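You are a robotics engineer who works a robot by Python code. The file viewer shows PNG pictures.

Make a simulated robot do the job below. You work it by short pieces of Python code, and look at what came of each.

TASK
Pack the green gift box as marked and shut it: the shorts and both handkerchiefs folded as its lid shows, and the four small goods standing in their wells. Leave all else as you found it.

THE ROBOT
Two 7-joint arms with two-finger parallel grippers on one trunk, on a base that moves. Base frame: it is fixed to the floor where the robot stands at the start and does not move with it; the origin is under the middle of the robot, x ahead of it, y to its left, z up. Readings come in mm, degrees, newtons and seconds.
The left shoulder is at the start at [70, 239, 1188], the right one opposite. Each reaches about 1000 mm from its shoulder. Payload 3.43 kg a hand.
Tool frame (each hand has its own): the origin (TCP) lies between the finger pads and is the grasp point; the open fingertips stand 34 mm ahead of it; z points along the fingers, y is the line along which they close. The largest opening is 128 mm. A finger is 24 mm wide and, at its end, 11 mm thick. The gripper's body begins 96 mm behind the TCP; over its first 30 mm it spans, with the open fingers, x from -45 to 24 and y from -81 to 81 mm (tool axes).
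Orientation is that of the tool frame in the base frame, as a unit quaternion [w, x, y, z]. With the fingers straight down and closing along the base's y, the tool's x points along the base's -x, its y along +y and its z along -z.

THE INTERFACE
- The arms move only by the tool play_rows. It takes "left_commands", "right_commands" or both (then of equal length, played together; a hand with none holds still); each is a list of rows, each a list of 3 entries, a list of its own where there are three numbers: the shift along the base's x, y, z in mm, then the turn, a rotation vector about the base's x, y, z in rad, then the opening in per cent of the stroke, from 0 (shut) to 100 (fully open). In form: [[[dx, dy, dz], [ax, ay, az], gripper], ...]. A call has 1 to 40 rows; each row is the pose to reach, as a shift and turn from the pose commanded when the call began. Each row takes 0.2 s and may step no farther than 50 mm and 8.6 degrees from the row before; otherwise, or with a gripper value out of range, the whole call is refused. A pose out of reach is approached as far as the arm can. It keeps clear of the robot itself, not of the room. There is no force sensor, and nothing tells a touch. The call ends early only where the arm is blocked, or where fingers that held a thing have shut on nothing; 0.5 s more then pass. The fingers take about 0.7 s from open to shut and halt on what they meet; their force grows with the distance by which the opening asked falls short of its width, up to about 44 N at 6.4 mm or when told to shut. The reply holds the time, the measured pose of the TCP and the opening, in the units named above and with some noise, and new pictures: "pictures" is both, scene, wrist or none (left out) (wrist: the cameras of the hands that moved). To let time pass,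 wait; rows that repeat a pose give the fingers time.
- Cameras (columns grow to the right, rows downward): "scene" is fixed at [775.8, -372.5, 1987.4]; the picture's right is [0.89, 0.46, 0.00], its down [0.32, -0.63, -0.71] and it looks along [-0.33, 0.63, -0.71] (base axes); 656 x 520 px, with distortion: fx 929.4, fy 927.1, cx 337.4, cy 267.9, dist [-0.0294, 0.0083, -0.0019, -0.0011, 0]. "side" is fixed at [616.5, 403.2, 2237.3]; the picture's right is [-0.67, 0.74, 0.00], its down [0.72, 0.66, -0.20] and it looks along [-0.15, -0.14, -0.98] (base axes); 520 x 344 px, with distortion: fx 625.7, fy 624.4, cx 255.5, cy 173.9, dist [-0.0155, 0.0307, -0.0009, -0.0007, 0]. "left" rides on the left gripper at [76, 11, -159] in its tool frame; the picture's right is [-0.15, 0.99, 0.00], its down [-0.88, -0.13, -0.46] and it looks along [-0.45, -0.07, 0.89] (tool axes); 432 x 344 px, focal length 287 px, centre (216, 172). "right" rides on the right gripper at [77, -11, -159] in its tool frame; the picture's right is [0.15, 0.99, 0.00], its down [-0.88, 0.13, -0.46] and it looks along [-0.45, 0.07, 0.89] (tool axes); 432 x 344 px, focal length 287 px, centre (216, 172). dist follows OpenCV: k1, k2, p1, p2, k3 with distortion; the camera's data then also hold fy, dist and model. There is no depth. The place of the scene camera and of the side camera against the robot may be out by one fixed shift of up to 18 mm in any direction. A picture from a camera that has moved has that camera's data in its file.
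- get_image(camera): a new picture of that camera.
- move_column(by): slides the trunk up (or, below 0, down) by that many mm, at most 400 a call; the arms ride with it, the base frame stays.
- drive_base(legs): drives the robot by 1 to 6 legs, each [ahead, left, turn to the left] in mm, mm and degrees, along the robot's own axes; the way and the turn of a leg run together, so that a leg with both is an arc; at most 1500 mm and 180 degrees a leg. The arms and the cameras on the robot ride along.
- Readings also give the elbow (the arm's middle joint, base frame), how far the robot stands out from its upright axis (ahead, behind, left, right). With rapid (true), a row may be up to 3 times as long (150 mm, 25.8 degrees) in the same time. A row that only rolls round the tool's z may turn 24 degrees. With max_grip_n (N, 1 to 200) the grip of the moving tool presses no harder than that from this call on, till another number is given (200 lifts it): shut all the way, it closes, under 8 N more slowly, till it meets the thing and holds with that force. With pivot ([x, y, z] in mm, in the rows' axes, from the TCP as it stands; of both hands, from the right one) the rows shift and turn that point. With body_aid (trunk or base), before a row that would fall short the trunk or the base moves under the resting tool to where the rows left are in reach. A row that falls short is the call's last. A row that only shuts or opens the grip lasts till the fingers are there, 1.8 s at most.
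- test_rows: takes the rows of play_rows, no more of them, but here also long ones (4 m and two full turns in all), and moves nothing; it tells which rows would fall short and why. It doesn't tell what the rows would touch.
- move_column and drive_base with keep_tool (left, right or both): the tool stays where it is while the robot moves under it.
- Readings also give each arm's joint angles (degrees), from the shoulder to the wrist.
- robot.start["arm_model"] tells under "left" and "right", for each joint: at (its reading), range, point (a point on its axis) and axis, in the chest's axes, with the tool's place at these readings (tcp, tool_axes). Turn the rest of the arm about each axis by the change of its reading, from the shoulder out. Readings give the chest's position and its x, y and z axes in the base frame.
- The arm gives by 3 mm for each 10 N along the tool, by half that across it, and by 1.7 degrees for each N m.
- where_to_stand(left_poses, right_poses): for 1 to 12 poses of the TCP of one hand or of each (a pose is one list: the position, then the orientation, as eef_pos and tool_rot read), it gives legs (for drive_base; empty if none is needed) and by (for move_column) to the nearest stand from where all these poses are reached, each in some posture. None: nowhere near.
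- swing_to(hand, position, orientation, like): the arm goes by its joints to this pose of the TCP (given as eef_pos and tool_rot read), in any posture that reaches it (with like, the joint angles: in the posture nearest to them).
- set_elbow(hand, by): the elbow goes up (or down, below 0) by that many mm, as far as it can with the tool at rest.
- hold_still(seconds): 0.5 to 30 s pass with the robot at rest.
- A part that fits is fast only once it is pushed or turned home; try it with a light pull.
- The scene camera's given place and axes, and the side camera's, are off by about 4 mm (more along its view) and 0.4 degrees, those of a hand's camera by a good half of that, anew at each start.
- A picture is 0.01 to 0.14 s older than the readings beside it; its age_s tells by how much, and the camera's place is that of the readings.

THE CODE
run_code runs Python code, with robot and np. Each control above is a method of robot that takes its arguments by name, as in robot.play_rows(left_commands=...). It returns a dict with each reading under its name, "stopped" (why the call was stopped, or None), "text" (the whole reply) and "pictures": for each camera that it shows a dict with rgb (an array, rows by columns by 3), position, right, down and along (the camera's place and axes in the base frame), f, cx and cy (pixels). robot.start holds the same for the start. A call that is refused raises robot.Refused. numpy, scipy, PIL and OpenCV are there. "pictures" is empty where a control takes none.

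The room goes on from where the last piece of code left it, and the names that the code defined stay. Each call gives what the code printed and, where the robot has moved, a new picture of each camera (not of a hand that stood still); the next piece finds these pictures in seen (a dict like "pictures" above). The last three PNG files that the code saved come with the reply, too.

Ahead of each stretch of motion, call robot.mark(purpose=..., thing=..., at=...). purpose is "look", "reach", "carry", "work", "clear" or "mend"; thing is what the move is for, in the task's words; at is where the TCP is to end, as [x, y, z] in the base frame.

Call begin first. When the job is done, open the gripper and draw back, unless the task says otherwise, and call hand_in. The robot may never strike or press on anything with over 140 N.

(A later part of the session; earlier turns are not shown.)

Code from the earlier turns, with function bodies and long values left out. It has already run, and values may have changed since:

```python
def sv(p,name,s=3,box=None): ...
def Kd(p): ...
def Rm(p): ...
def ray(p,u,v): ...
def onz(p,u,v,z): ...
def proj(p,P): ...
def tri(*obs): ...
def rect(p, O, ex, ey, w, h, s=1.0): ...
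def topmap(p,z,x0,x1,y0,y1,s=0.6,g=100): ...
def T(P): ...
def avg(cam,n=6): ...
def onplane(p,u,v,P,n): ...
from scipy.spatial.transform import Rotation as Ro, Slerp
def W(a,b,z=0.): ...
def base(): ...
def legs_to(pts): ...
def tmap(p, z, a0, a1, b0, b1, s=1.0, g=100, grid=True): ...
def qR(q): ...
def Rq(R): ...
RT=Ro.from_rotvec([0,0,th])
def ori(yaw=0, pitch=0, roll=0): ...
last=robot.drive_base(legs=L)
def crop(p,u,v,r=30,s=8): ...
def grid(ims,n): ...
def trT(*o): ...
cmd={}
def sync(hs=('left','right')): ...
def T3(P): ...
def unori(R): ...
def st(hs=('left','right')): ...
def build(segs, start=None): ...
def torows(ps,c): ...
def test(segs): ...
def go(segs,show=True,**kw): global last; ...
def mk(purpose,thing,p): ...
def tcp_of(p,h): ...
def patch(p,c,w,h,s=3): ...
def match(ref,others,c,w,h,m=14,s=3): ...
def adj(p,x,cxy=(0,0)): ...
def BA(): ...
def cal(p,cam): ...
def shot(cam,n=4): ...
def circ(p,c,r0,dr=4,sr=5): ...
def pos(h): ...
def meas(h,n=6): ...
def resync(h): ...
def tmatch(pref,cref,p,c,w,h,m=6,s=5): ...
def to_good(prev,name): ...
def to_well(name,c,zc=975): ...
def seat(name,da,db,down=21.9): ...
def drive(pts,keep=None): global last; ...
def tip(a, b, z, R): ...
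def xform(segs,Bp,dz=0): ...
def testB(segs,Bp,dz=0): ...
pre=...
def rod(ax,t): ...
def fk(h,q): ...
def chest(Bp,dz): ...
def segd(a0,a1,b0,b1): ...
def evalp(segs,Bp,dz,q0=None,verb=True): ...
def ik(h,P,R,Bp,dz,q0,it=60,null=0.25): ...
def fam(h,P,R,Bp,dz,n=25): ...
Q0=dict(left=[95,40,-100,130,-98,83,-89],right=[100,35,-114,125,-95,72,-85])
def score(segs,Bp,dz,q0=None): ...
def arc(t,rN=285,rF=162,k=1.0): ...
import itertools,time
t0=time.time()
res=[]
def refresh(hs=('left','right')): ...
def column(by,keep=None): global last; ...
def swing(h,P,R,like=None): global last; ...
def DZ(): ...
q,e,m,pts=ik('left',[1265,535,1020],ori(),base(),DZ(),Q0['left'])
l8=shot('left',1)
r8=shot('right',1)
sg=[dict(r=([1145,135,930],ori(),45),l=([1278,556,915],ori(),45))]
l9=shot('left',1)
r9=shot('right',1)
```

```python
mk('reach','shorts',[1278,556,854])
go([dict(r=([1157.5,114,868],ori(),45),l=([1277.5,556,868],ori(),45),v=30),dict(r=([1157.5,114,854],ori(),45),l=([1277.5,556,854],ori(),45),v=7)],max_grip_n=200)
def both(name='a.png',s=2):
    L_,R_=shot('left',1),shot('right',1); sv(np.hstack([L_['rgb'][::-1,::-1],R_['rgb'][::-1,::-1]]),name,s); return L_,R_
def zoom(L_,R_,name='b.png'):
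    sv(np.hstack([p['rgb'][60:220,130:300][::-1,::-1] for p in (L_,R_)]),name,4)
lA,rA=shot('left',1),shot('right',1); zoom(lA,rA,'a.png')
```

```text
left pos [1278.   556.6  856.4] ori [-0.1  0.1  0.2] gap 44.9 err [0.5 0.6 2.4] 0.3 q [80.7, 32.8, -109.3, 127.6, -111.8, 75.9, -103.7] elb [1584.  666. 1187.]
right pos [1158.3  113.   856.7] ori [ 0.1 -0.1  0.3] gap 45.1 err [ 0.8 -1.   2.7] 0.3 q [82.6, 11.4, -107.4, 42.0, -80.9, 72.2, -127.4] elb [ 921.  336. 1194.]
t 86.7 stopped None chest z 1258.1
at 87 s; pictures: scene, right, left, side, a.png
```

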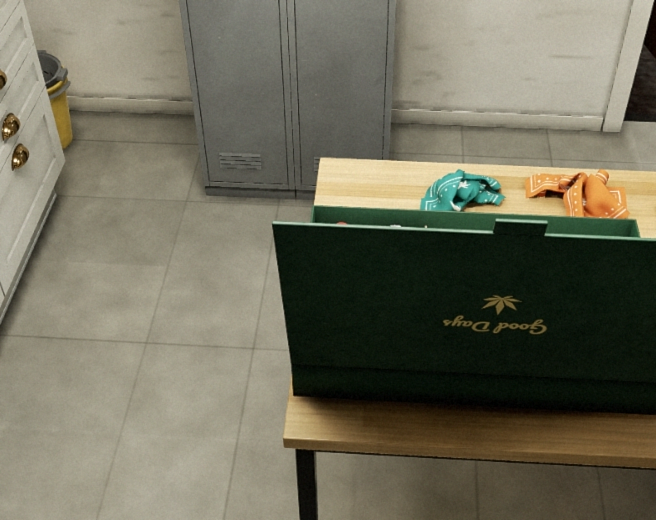

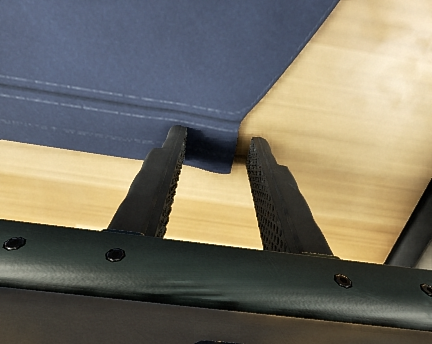

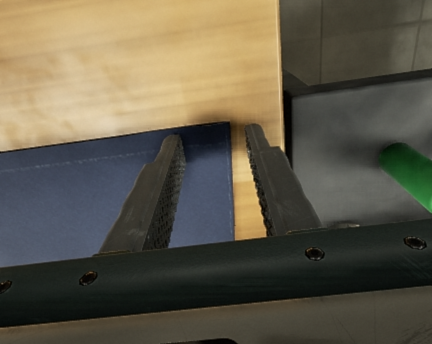

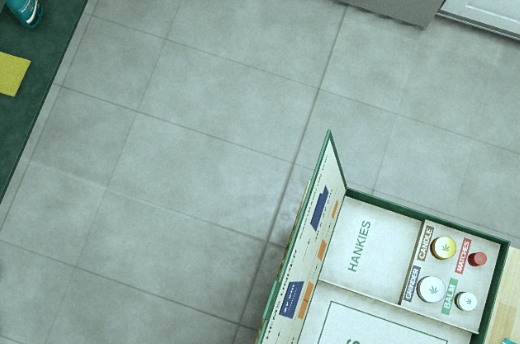

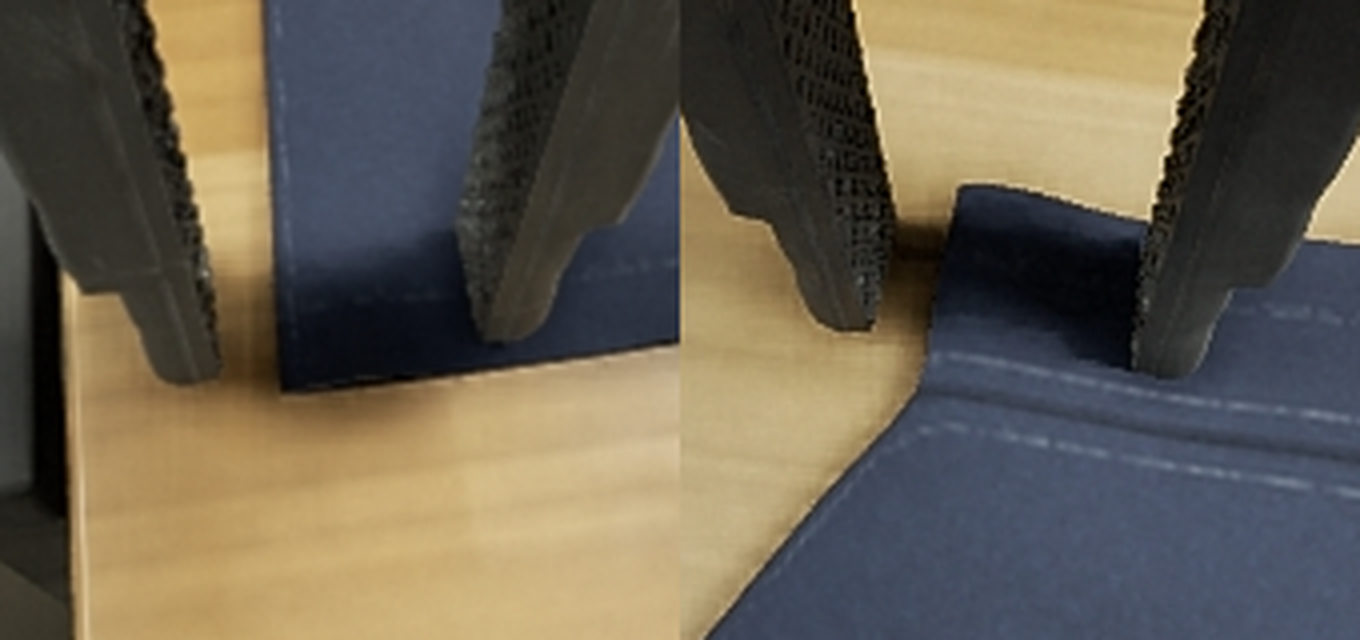

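```python
mk('work','shorts',[1258,556,854])
go([dict(r=([1138,114,854.5],ori(),6),l=([1258,556,854.5],ori(),6),n=4),dict(r=(None,None,0),l=(None,None,0))])
lA,rA=shot('left',1),shot('right',1); zoom(lA,rA,'a.png')
```

```text
left pos [1258.3  555.8  856.7] ori [-0.1  0.1  0.2] gap 2.3 err [ 0.3 -0.2  2.2] 0.3 q [80.1, 30.1, -108.7, 127.8, -112.0, 76.9, -100.9] elb [1570.  652. 1182.]
right pos [1139.3  113.4  857.2] ori [ 0.2 -0.1 -0.1] gap 4.1 err [ 1.3 -0.6  2.7] 0.3 q [83.3, 15.0, -107.6, 47.3, -81.5, 71.2, -125.8] elb [ 895.  330. 1199.]
t 88.3 stopped None chest z 1257.9
at 88 s; pictures: scene, right, left, side, a.png
```

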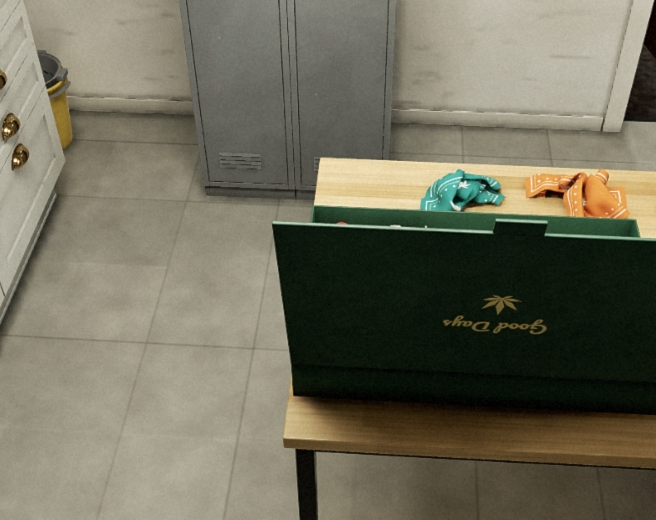

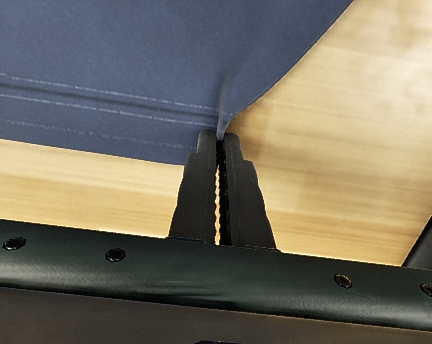

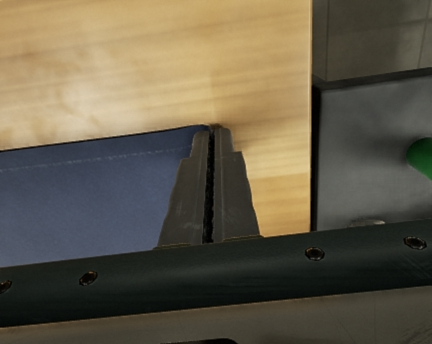

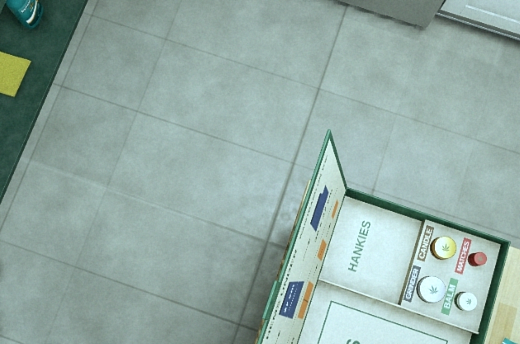

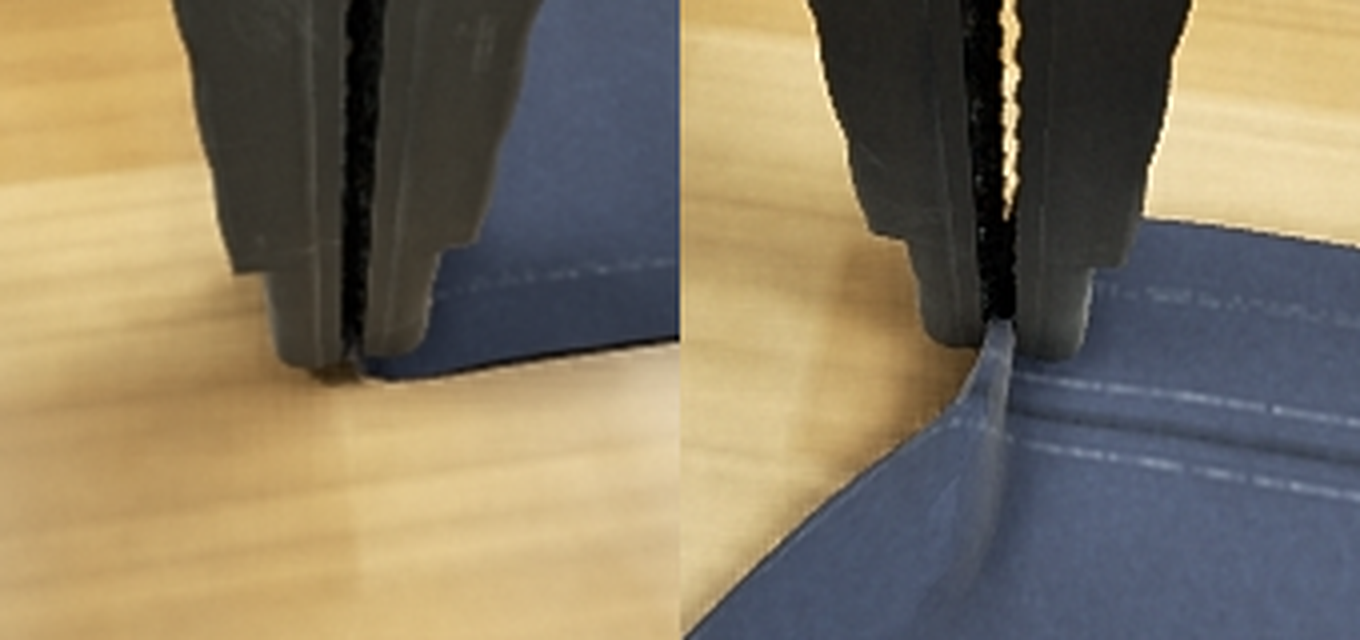

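```python
def arc(t,k=0.96,roll=0):
    s=np.sin(np.radians(t)); c=np.cos(np.radians(t)); Rl=ori(0,-12*s,roll); Rr=ori(0,12*s,roll); f=t/180
    kk=1-(1-k)*min(1,2*s)
    return dict(l=(tip(973.5+284*c*kk,556+4.5*f,822+kk*284*s+4*f,Rl),Rl,0),r=(tip(971.7+165.5*c*kk,114+2.5*f,822+kk*165.5*s+4*f,Rr),Rr,0),v=32)
print(RT.inv().apply(ori(0,0,20).apply([0,0,1])))
sg=[arc(t) for t in np.arange(6,91,6)]
test(sg)
mk('work','shorts',sg[-1]['l'][0])
go(sg)
lA,rA=both()
```

```text
[-3.42020143e-01  5.65497475e-17 -9.39692621e-01]
15 rows: every row is in reach
left pos [ 973.8  550.6 1129.8] ori [  0.1 -12.2   0.3] gap 2.3 err [ 0.3 -0.5 -0.1] 0.3 q [104.9, -9.4, -85.6, 106.2, -63.4, 86.8, -87.1] elb [1312.  518. 1368.]
right pos [ 971.6  121.2 1015.9] ori [ 0.1 11.8  0.1] gap 4.1 err [-0.1 -1.1 -0.2] 0.2 q [103.8, 42.9, -113.5, 89.4, -91.2, 71.6, -111.2] elb [ 686.  341. 1325.]
t 92.1 stopped None chest z 1257.3
at 92 s; pictures: scene, right, left, side, a.png
```

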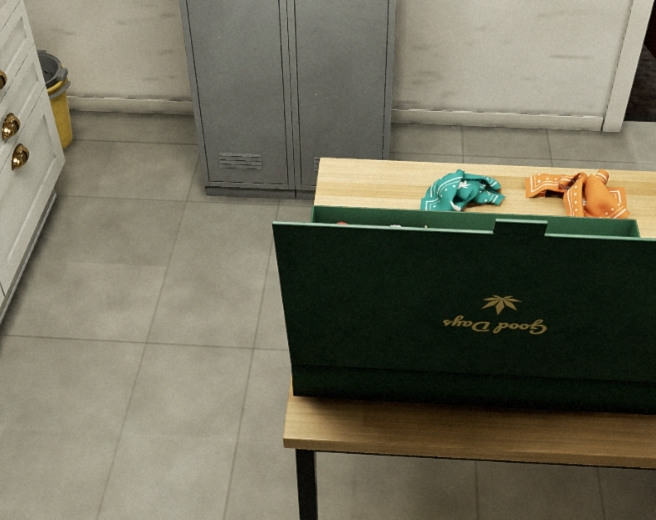

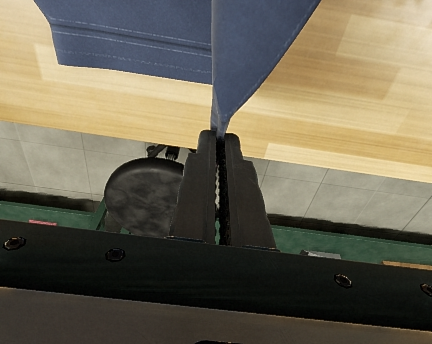

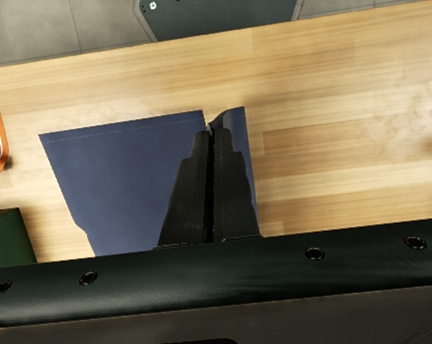

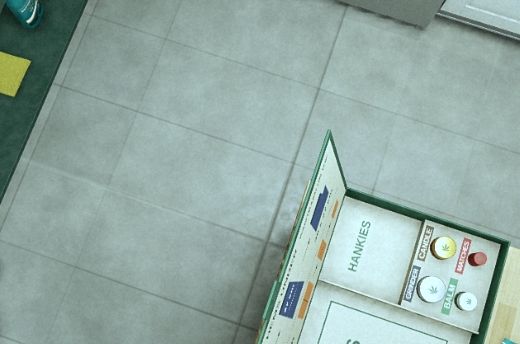

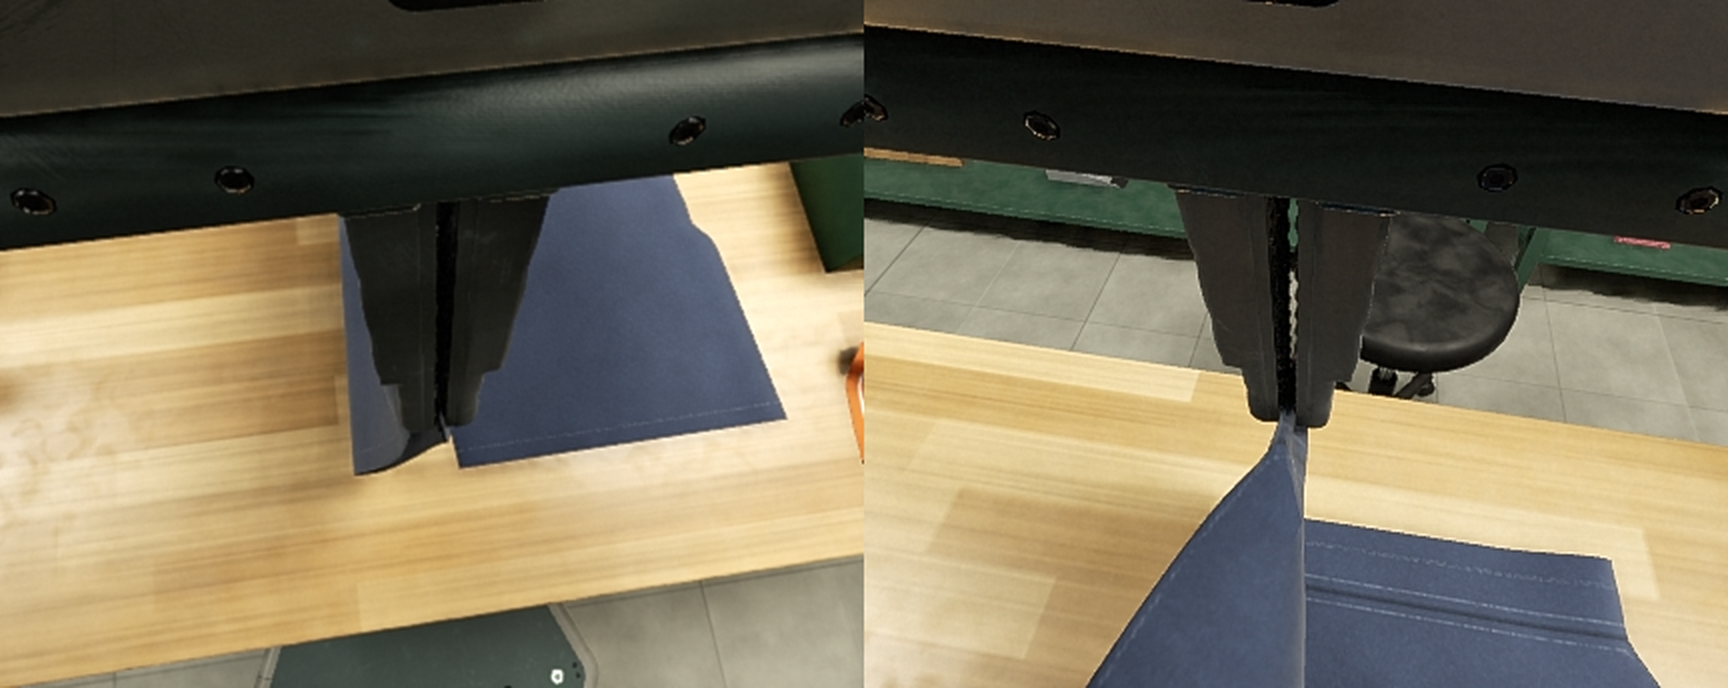

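```python
sv(np.hstack([tmap(rA,823,700,1100,50,650,1.5,50),tmap(lA,823,600,1100,50,650,1.5,50)]),'a.png',1)
def Qn(): return {h:last[h+'_joint angles'] for h in('left','right')}
def arc2(t,roll=15): return arc(t,roll=-roll*max(0,(t-90)/90))
print(RT.inv().apply(arc2(180)['l'][1].apply([0,0,1])))
for Bp in [(730,900,-70),(700,895,-70),(680,885,-68),(700,900,-75)]:
    print(Bp,score([arc2(t) for t in (90,120,150,180)],Bp,70,Qn()))
evalp([arc2(t) for t in (90,120,150,180)],(690,890,-70),70,Qn())
```

```text
[ 2.58819045e-01 -2.54451355e-18 -9.65925826e-01]
(730, 900, -70) ((2, 'l2'), 165)
(700, 895, -70) ((5, 'l2'), 178)
(680, 885, -68) ((6, 'l2'), 189)
(700, 900, -75) ((-10, 'r4'), 169)
    l e0 m19(j4) elb[1272, 660, 1381] r e0 m19(j2) elb[693, 362, 1264] d288
    l e0 m19(j4) elb[1141, 552, 1399] r e0 m37(j2) elb[570, 319, 1258] d281
    l e0 m17(j2) elb[1010, 487, 1329] r e0 m44(j6) elb[498, 314, 1214] d197
    l e0 m7(j2) elb[936, 483, 1178] r e0 m46(j7) elb[478, 324, 1155] d183
at 92 s; pictures: a.png
```

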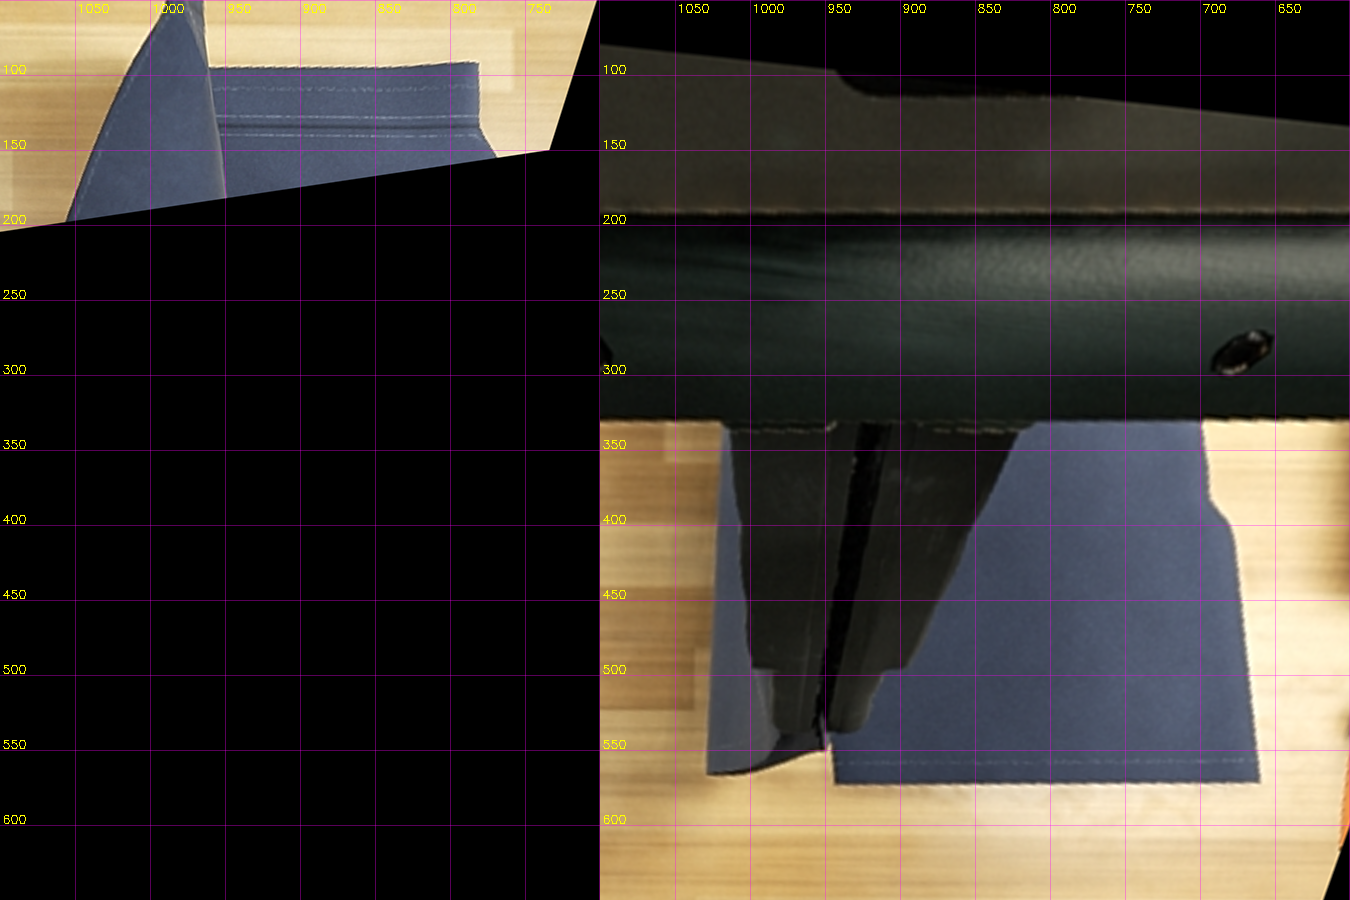

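```python
mk('work','shorts',cmd['left'][0])
drive([(690,890,-70)],keep='both')
st()
lA,rA=shot('left',1),shot('right',1)
sv(np.hstack([tmap(rA,823,700,1100,50,650,1.5,50),tmap(lA,823,600,1100,50,650,1.5,50)]),'a.png',1)
test([arc2(t) for t in np.arange(96,181,6)])
```

```text
base [692.5 891.1 -70.1] None
left pos [ 973.5  551.8 1129.4] ori [  0.  -12.1  -0.1] gap 2.3 err [-0.2  0.5 -0.1] 0.0 q [102.0, 36.8, -85.9, 126.1, -64.4, 97.5, -108.8] elb [1275.  653. 1335.]
right pos [ 972.3  121.2 1015.6] ori [ 0.1 11.9  0.4] gap 4.1 err [ 0.1 -0.3 -0.2] 0.1 q [94.5, -4.6, -106.8, 37.7, -84.5, 77.6, -117.6] elb [ 693.  367. 1281.]
t 99.6 stopped None chest z 1256.9
15 rows: every row is in reach
at 100 s; pictures: scene, side, a.png
```

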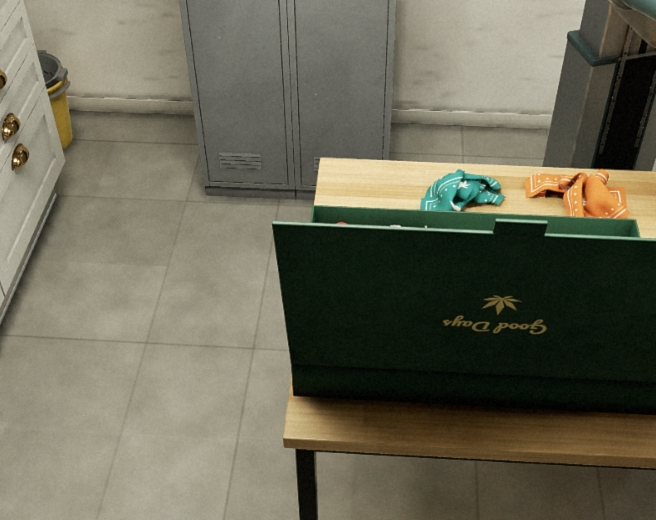

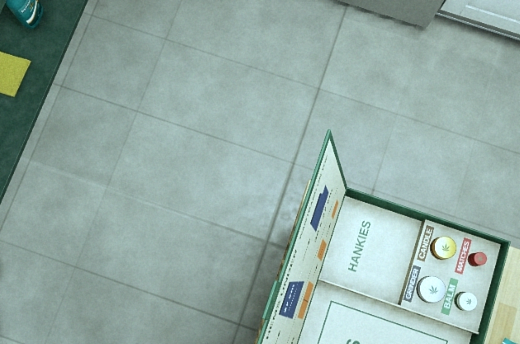

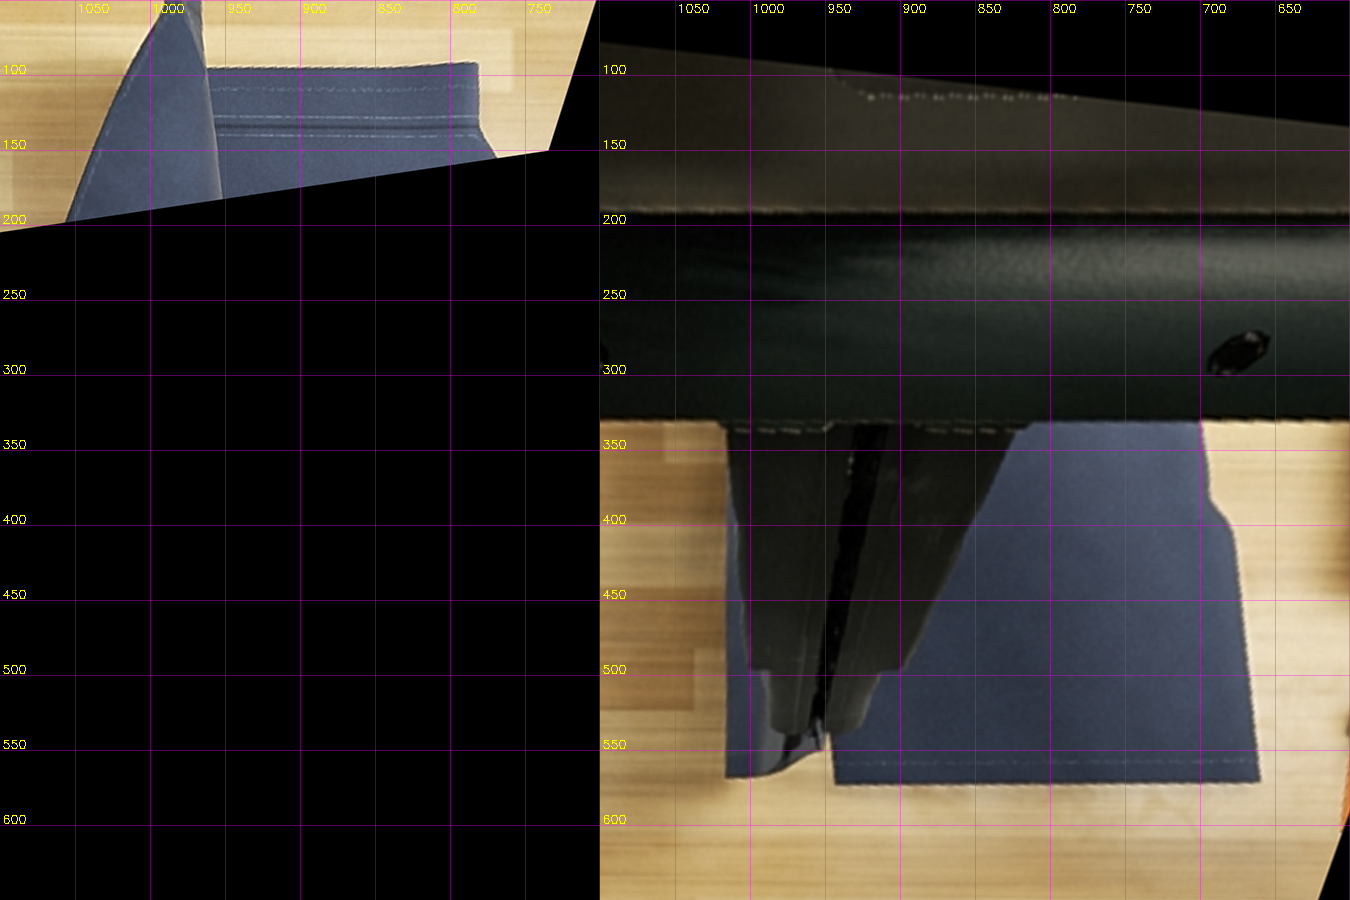

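```python
def arc3(t,k=0.96):
    s=np.sin(np.radians(t)); c=np.cos(np.radians(t)); f=(t-90)/90; roll=-15*f; Rl=ori(0,-12*s,roll); Rr=ori(0,12*s,roll)
    kk=1-(1-k)*min(1,3*s)
    return dict(l=(tip(973.5+2.5*f+281*c*kk,558-2*f,824+kk*282*s+3*f,Rl),Rl,0),r=(tip(971.7+3.8*f+161.5*c*kk,115-f,824+kk*163*s+3*f,Rr),Rr,0),v=32)
sg=[arc3(t) for t in np.arange(96,175,6)]
mk('work','shorts',arc3(180)['l'][0])
go(sg)
lA,rA=both()
sv(np.hstack([tmap(rA,823,700,1000,50,350,2.4,50),tmap(lA,823,600,900,350,650,2.4,50)]),'b.png',1)
```

```text
left pos [689.7 556.2 889. ] ori [  0.2  -1.3 -14. ] gap 2.3 err [-1.9  0.8  0.1] 0.2 q [88.1, -15.2, -111.4, 112.8, -94.4, 84.3, -71.2] elb [ 942.  478. 1232.]
right pos [805.9 115.1 876.3] ori [  0.    1.5 -14.1] gap 4.1 err [-2.5  0.3 -0.3] 0.3 q [83.7, 24.3, -103.3, 63.8, -81.8, 60.2, -122.9] elb [ 485.  317. 1205.]
t 103.6 stopped None chest z 1256.9
at 104 s; pictures: scene, right, left, side, a.png, b.png
```

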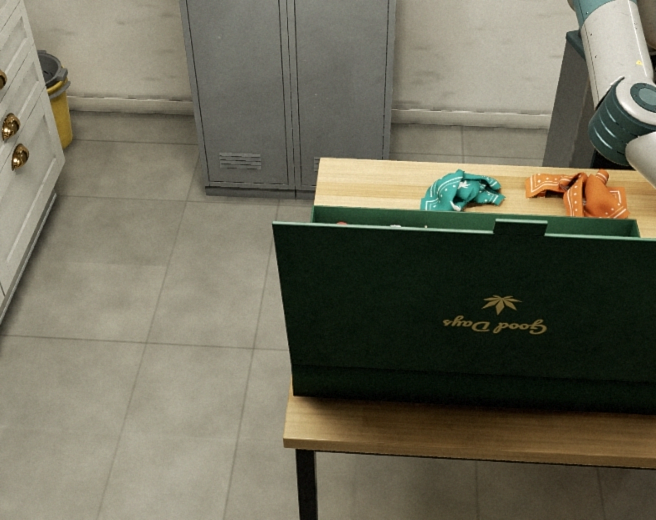

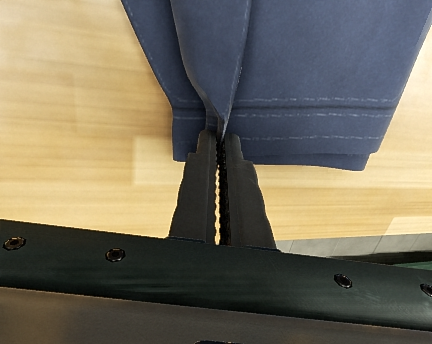

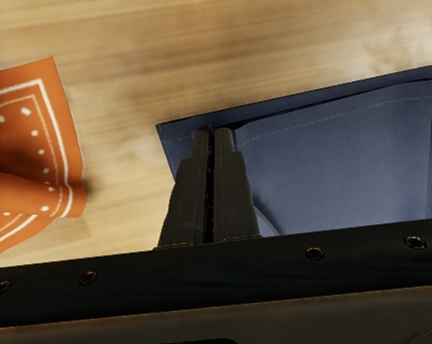

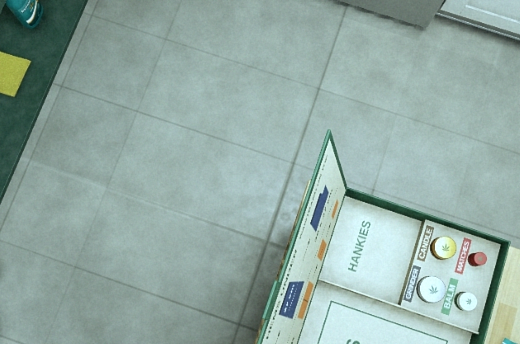

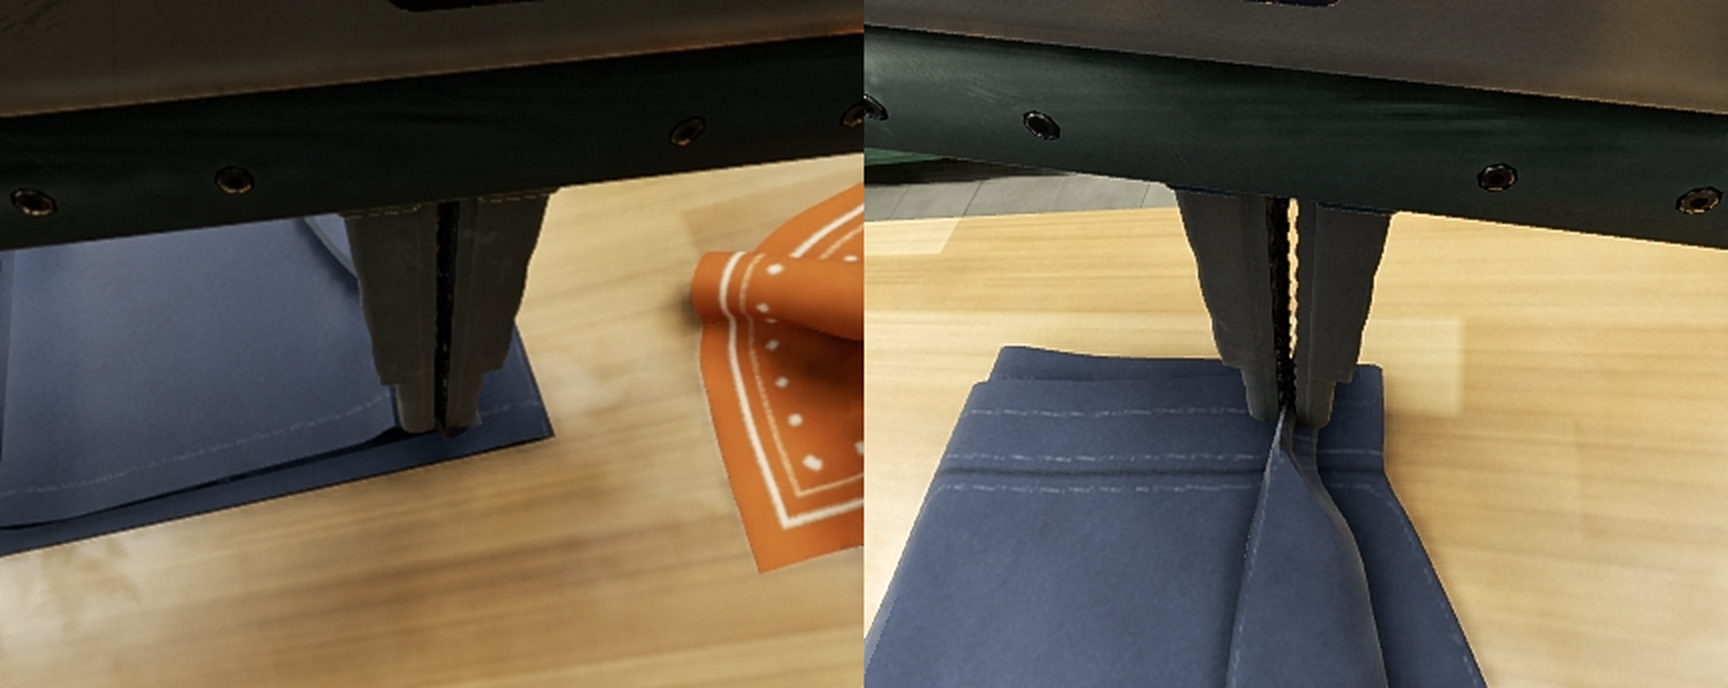

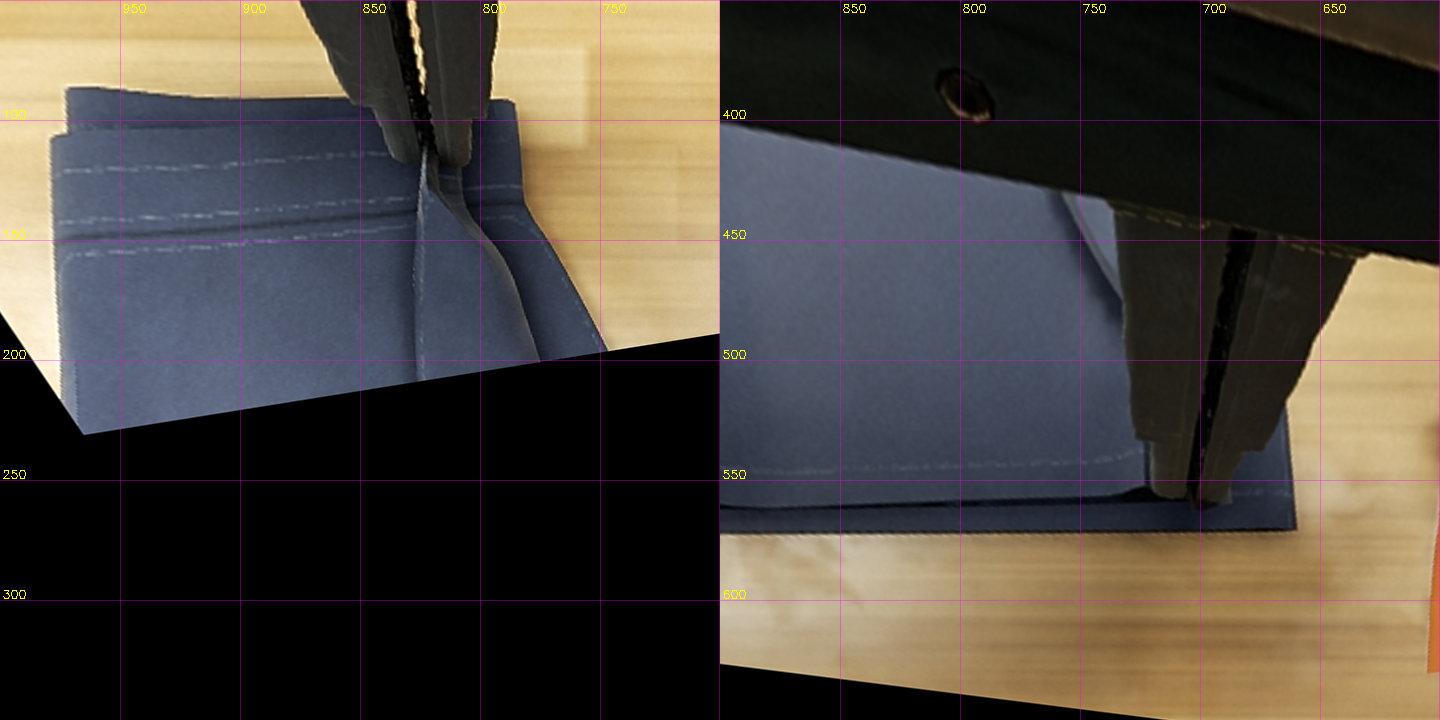

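```python
Rl=ori(0,0,-15)
mk('work','shorts',tip(695,556,829,Rl))
go([dict(l=(tip(696,555,829,Rl),Rl,0),r=(tip(818,110,829,Rl),Rl,0),v=15)])
mk('clear','shorts',tip(650,556,860,Rl))
sg=[dict(l=(tip(684,555,833,Rl),ori(0,0,-12),22),r=(tip(806,110,833,Rl),ori(0,0,-12),22),n=2),
    dict(l=(tip(655,555,836,ori(0,0,-5)),ori(0,0,-5),26),r=(tip(772,110,836,ori(0,0,-5)),ori(0,0,-5),26),n=3),
    dict(l=([665,530,950],ori(),60),r=([775,135,945],ori(),60))]
test(sg)
go(sg)
lA,rA=both()
sv(np.hstack([tmap(rA,825,600,1000,50,650,1.7,50),tmap(lA,825,600,1000,50,650,1.7,50)]),'b.png',1)
```

```text
left pos [685.1 555.8 862.8] ori [  0.2   0.1 -15. ] gap 2.3 err [-2.1  0.8  1. ] 0.2 q [86.0, -17.1, -114.5, 110.6, -97.4, 83.9, -70.0] elb [ 928.  479. 1216.]
right pos [805.6 109.6 863.1] ori [ -0.    0.1 -15.2] gap 4.1 err [-3.6 -0.4  1.3] 0.2 q [81.7, 23.2, -102.0, 59.5, -79.8, 60.5, -126.8] elb [ 492.  318. 1192.]
t 104.9 stopped None chest z 1256.9
7 rows: every row is in reach
left pos [663.5 530.7 949.8] ori [-0.2 -0.1  0.1] gap 60.3 err [-1.5  0.7 -0.2] 0.2 q [90.8, -8.7, -102.1, 116.2, -94.9, 78.8, -74.7] elb [ 989.  480. 1256.]
right pos [773.3 135.8 944.8] ori [-0.  -0.2 -0.3] gap 60.0 err [-1.7  0.8 -0.2] 0.3 q [92.0, 23.6, -106.5, 68.8, -82.4, 75.7, -116.1] elb [ 491.  313. 1262.]
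t 107.8 stopped None chest z 1256.9
at 108 s; pictures: scene, right, left, side, a.png, b.png
```

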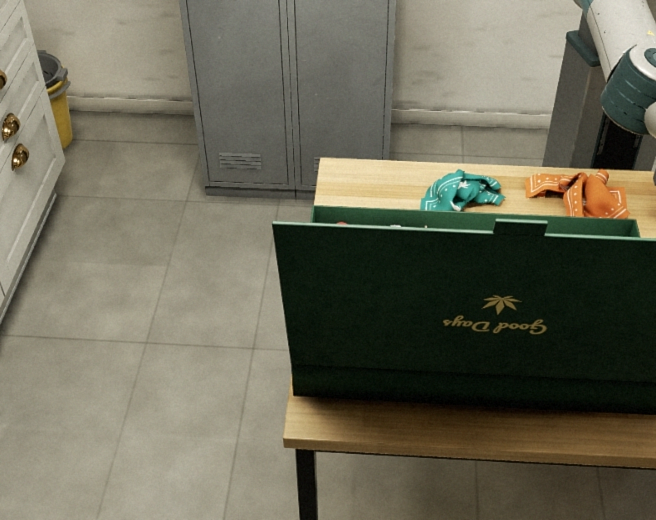

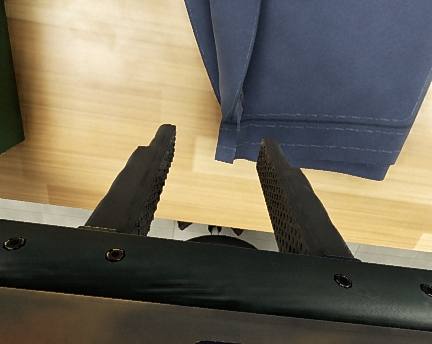

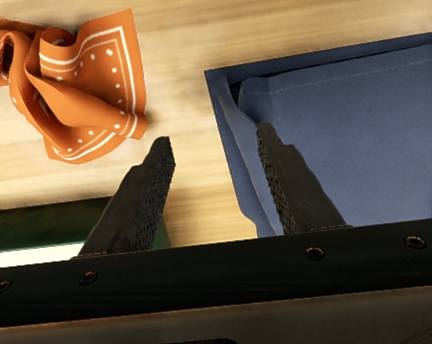

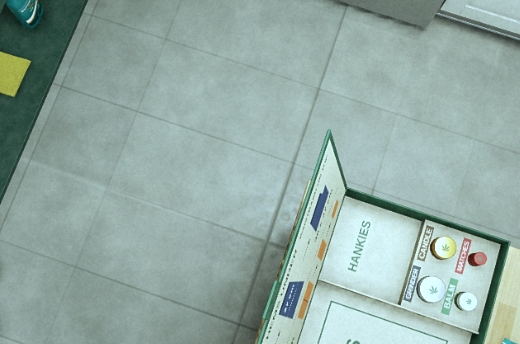

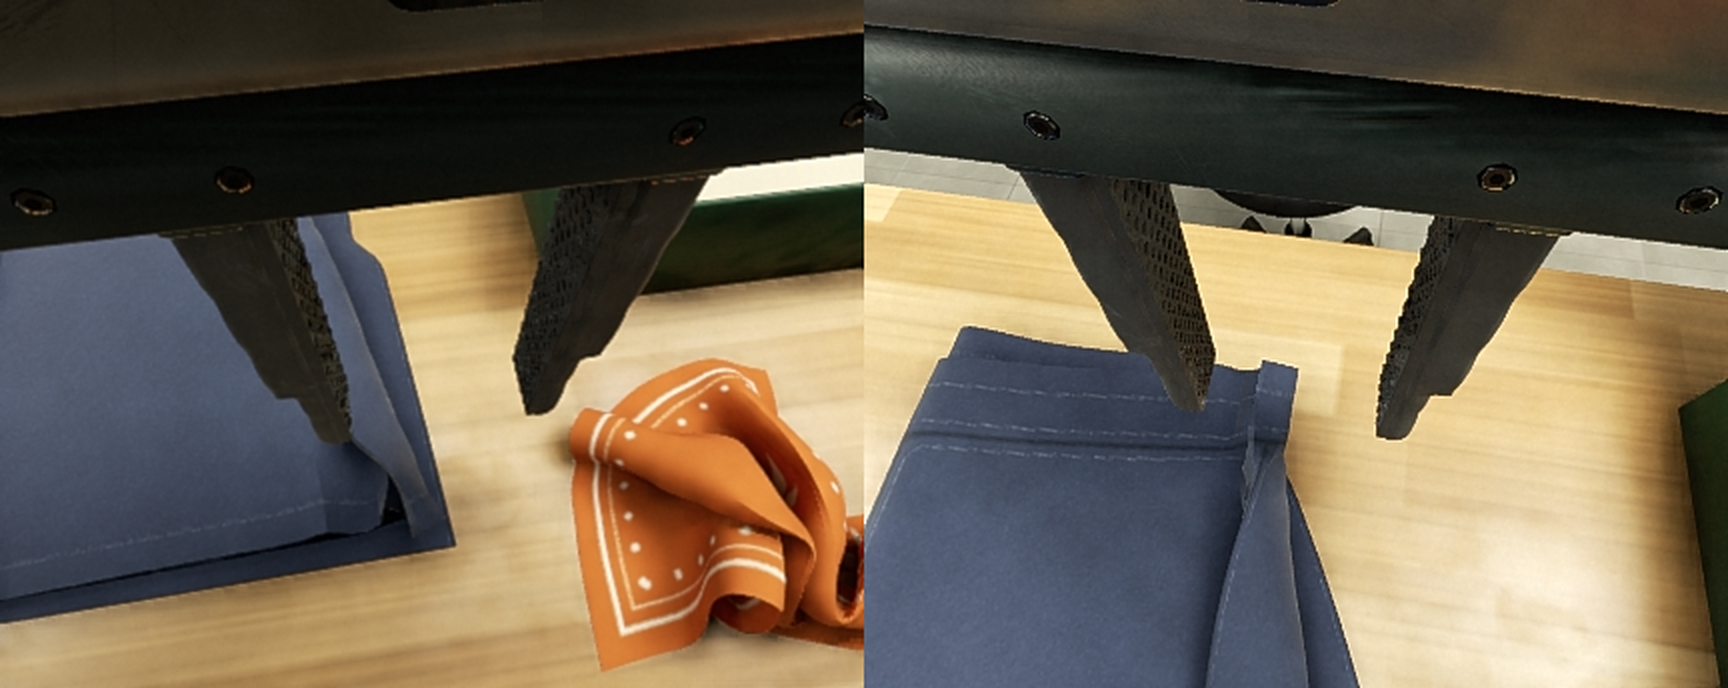

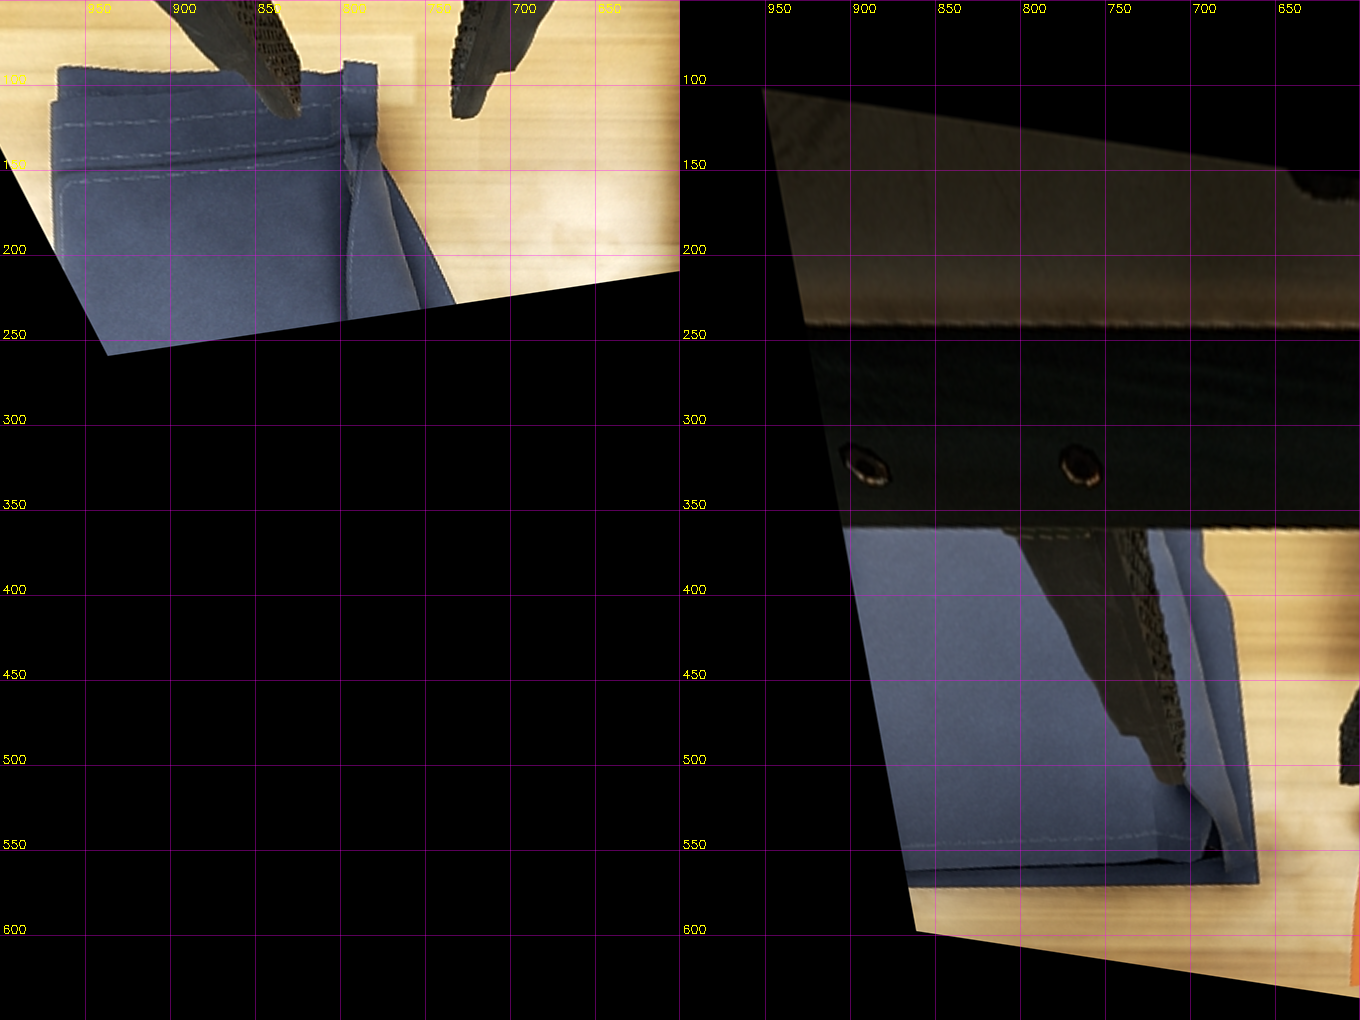

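```python
refresh()
sg=[dict(l=([900,450,1060],ori(),128),r=([720,260,1010],ori(),128)),dict(l=([960,420,1080],ori(),128),r=([715,340,1040],ori(),128))]
test(sg)
mk('mend','shorts',[715,340,1040])
go(sg)
lA,rA=both()
sv(np.hstack([tmap(rA,828,600,1020,50,650,1.7,50),tmap(lA,828,600,1020,50,650,1.7,50)]),'b.png',1)
```

```text
8 rows: every row is in reach
left pos [ 959.7  420.5 1080.1] ori [0.4 0.2 0.1] gap 128.1 err [-0.3  0.5  0.1] 0.5 q [101.7, 29.9, -95.4, 112.8, -80.8, 86.2, -117.4] elb [1241.  613. 1334.]
right pos [ 714.6  340.  1040.5] ori [-0.   0.4  0. ] gap 128.1 err [-0.4  0.   0.5] 0.4 q [106.0, 37.7, -107.4, 118.1, -82.9, 77.7, -82.3] elb [ 382.  336. 1347.]
t 110.8 stopped None chest z 1257.7
at 111 s; pictures: scene, right, left, side, a.png, b.png
```

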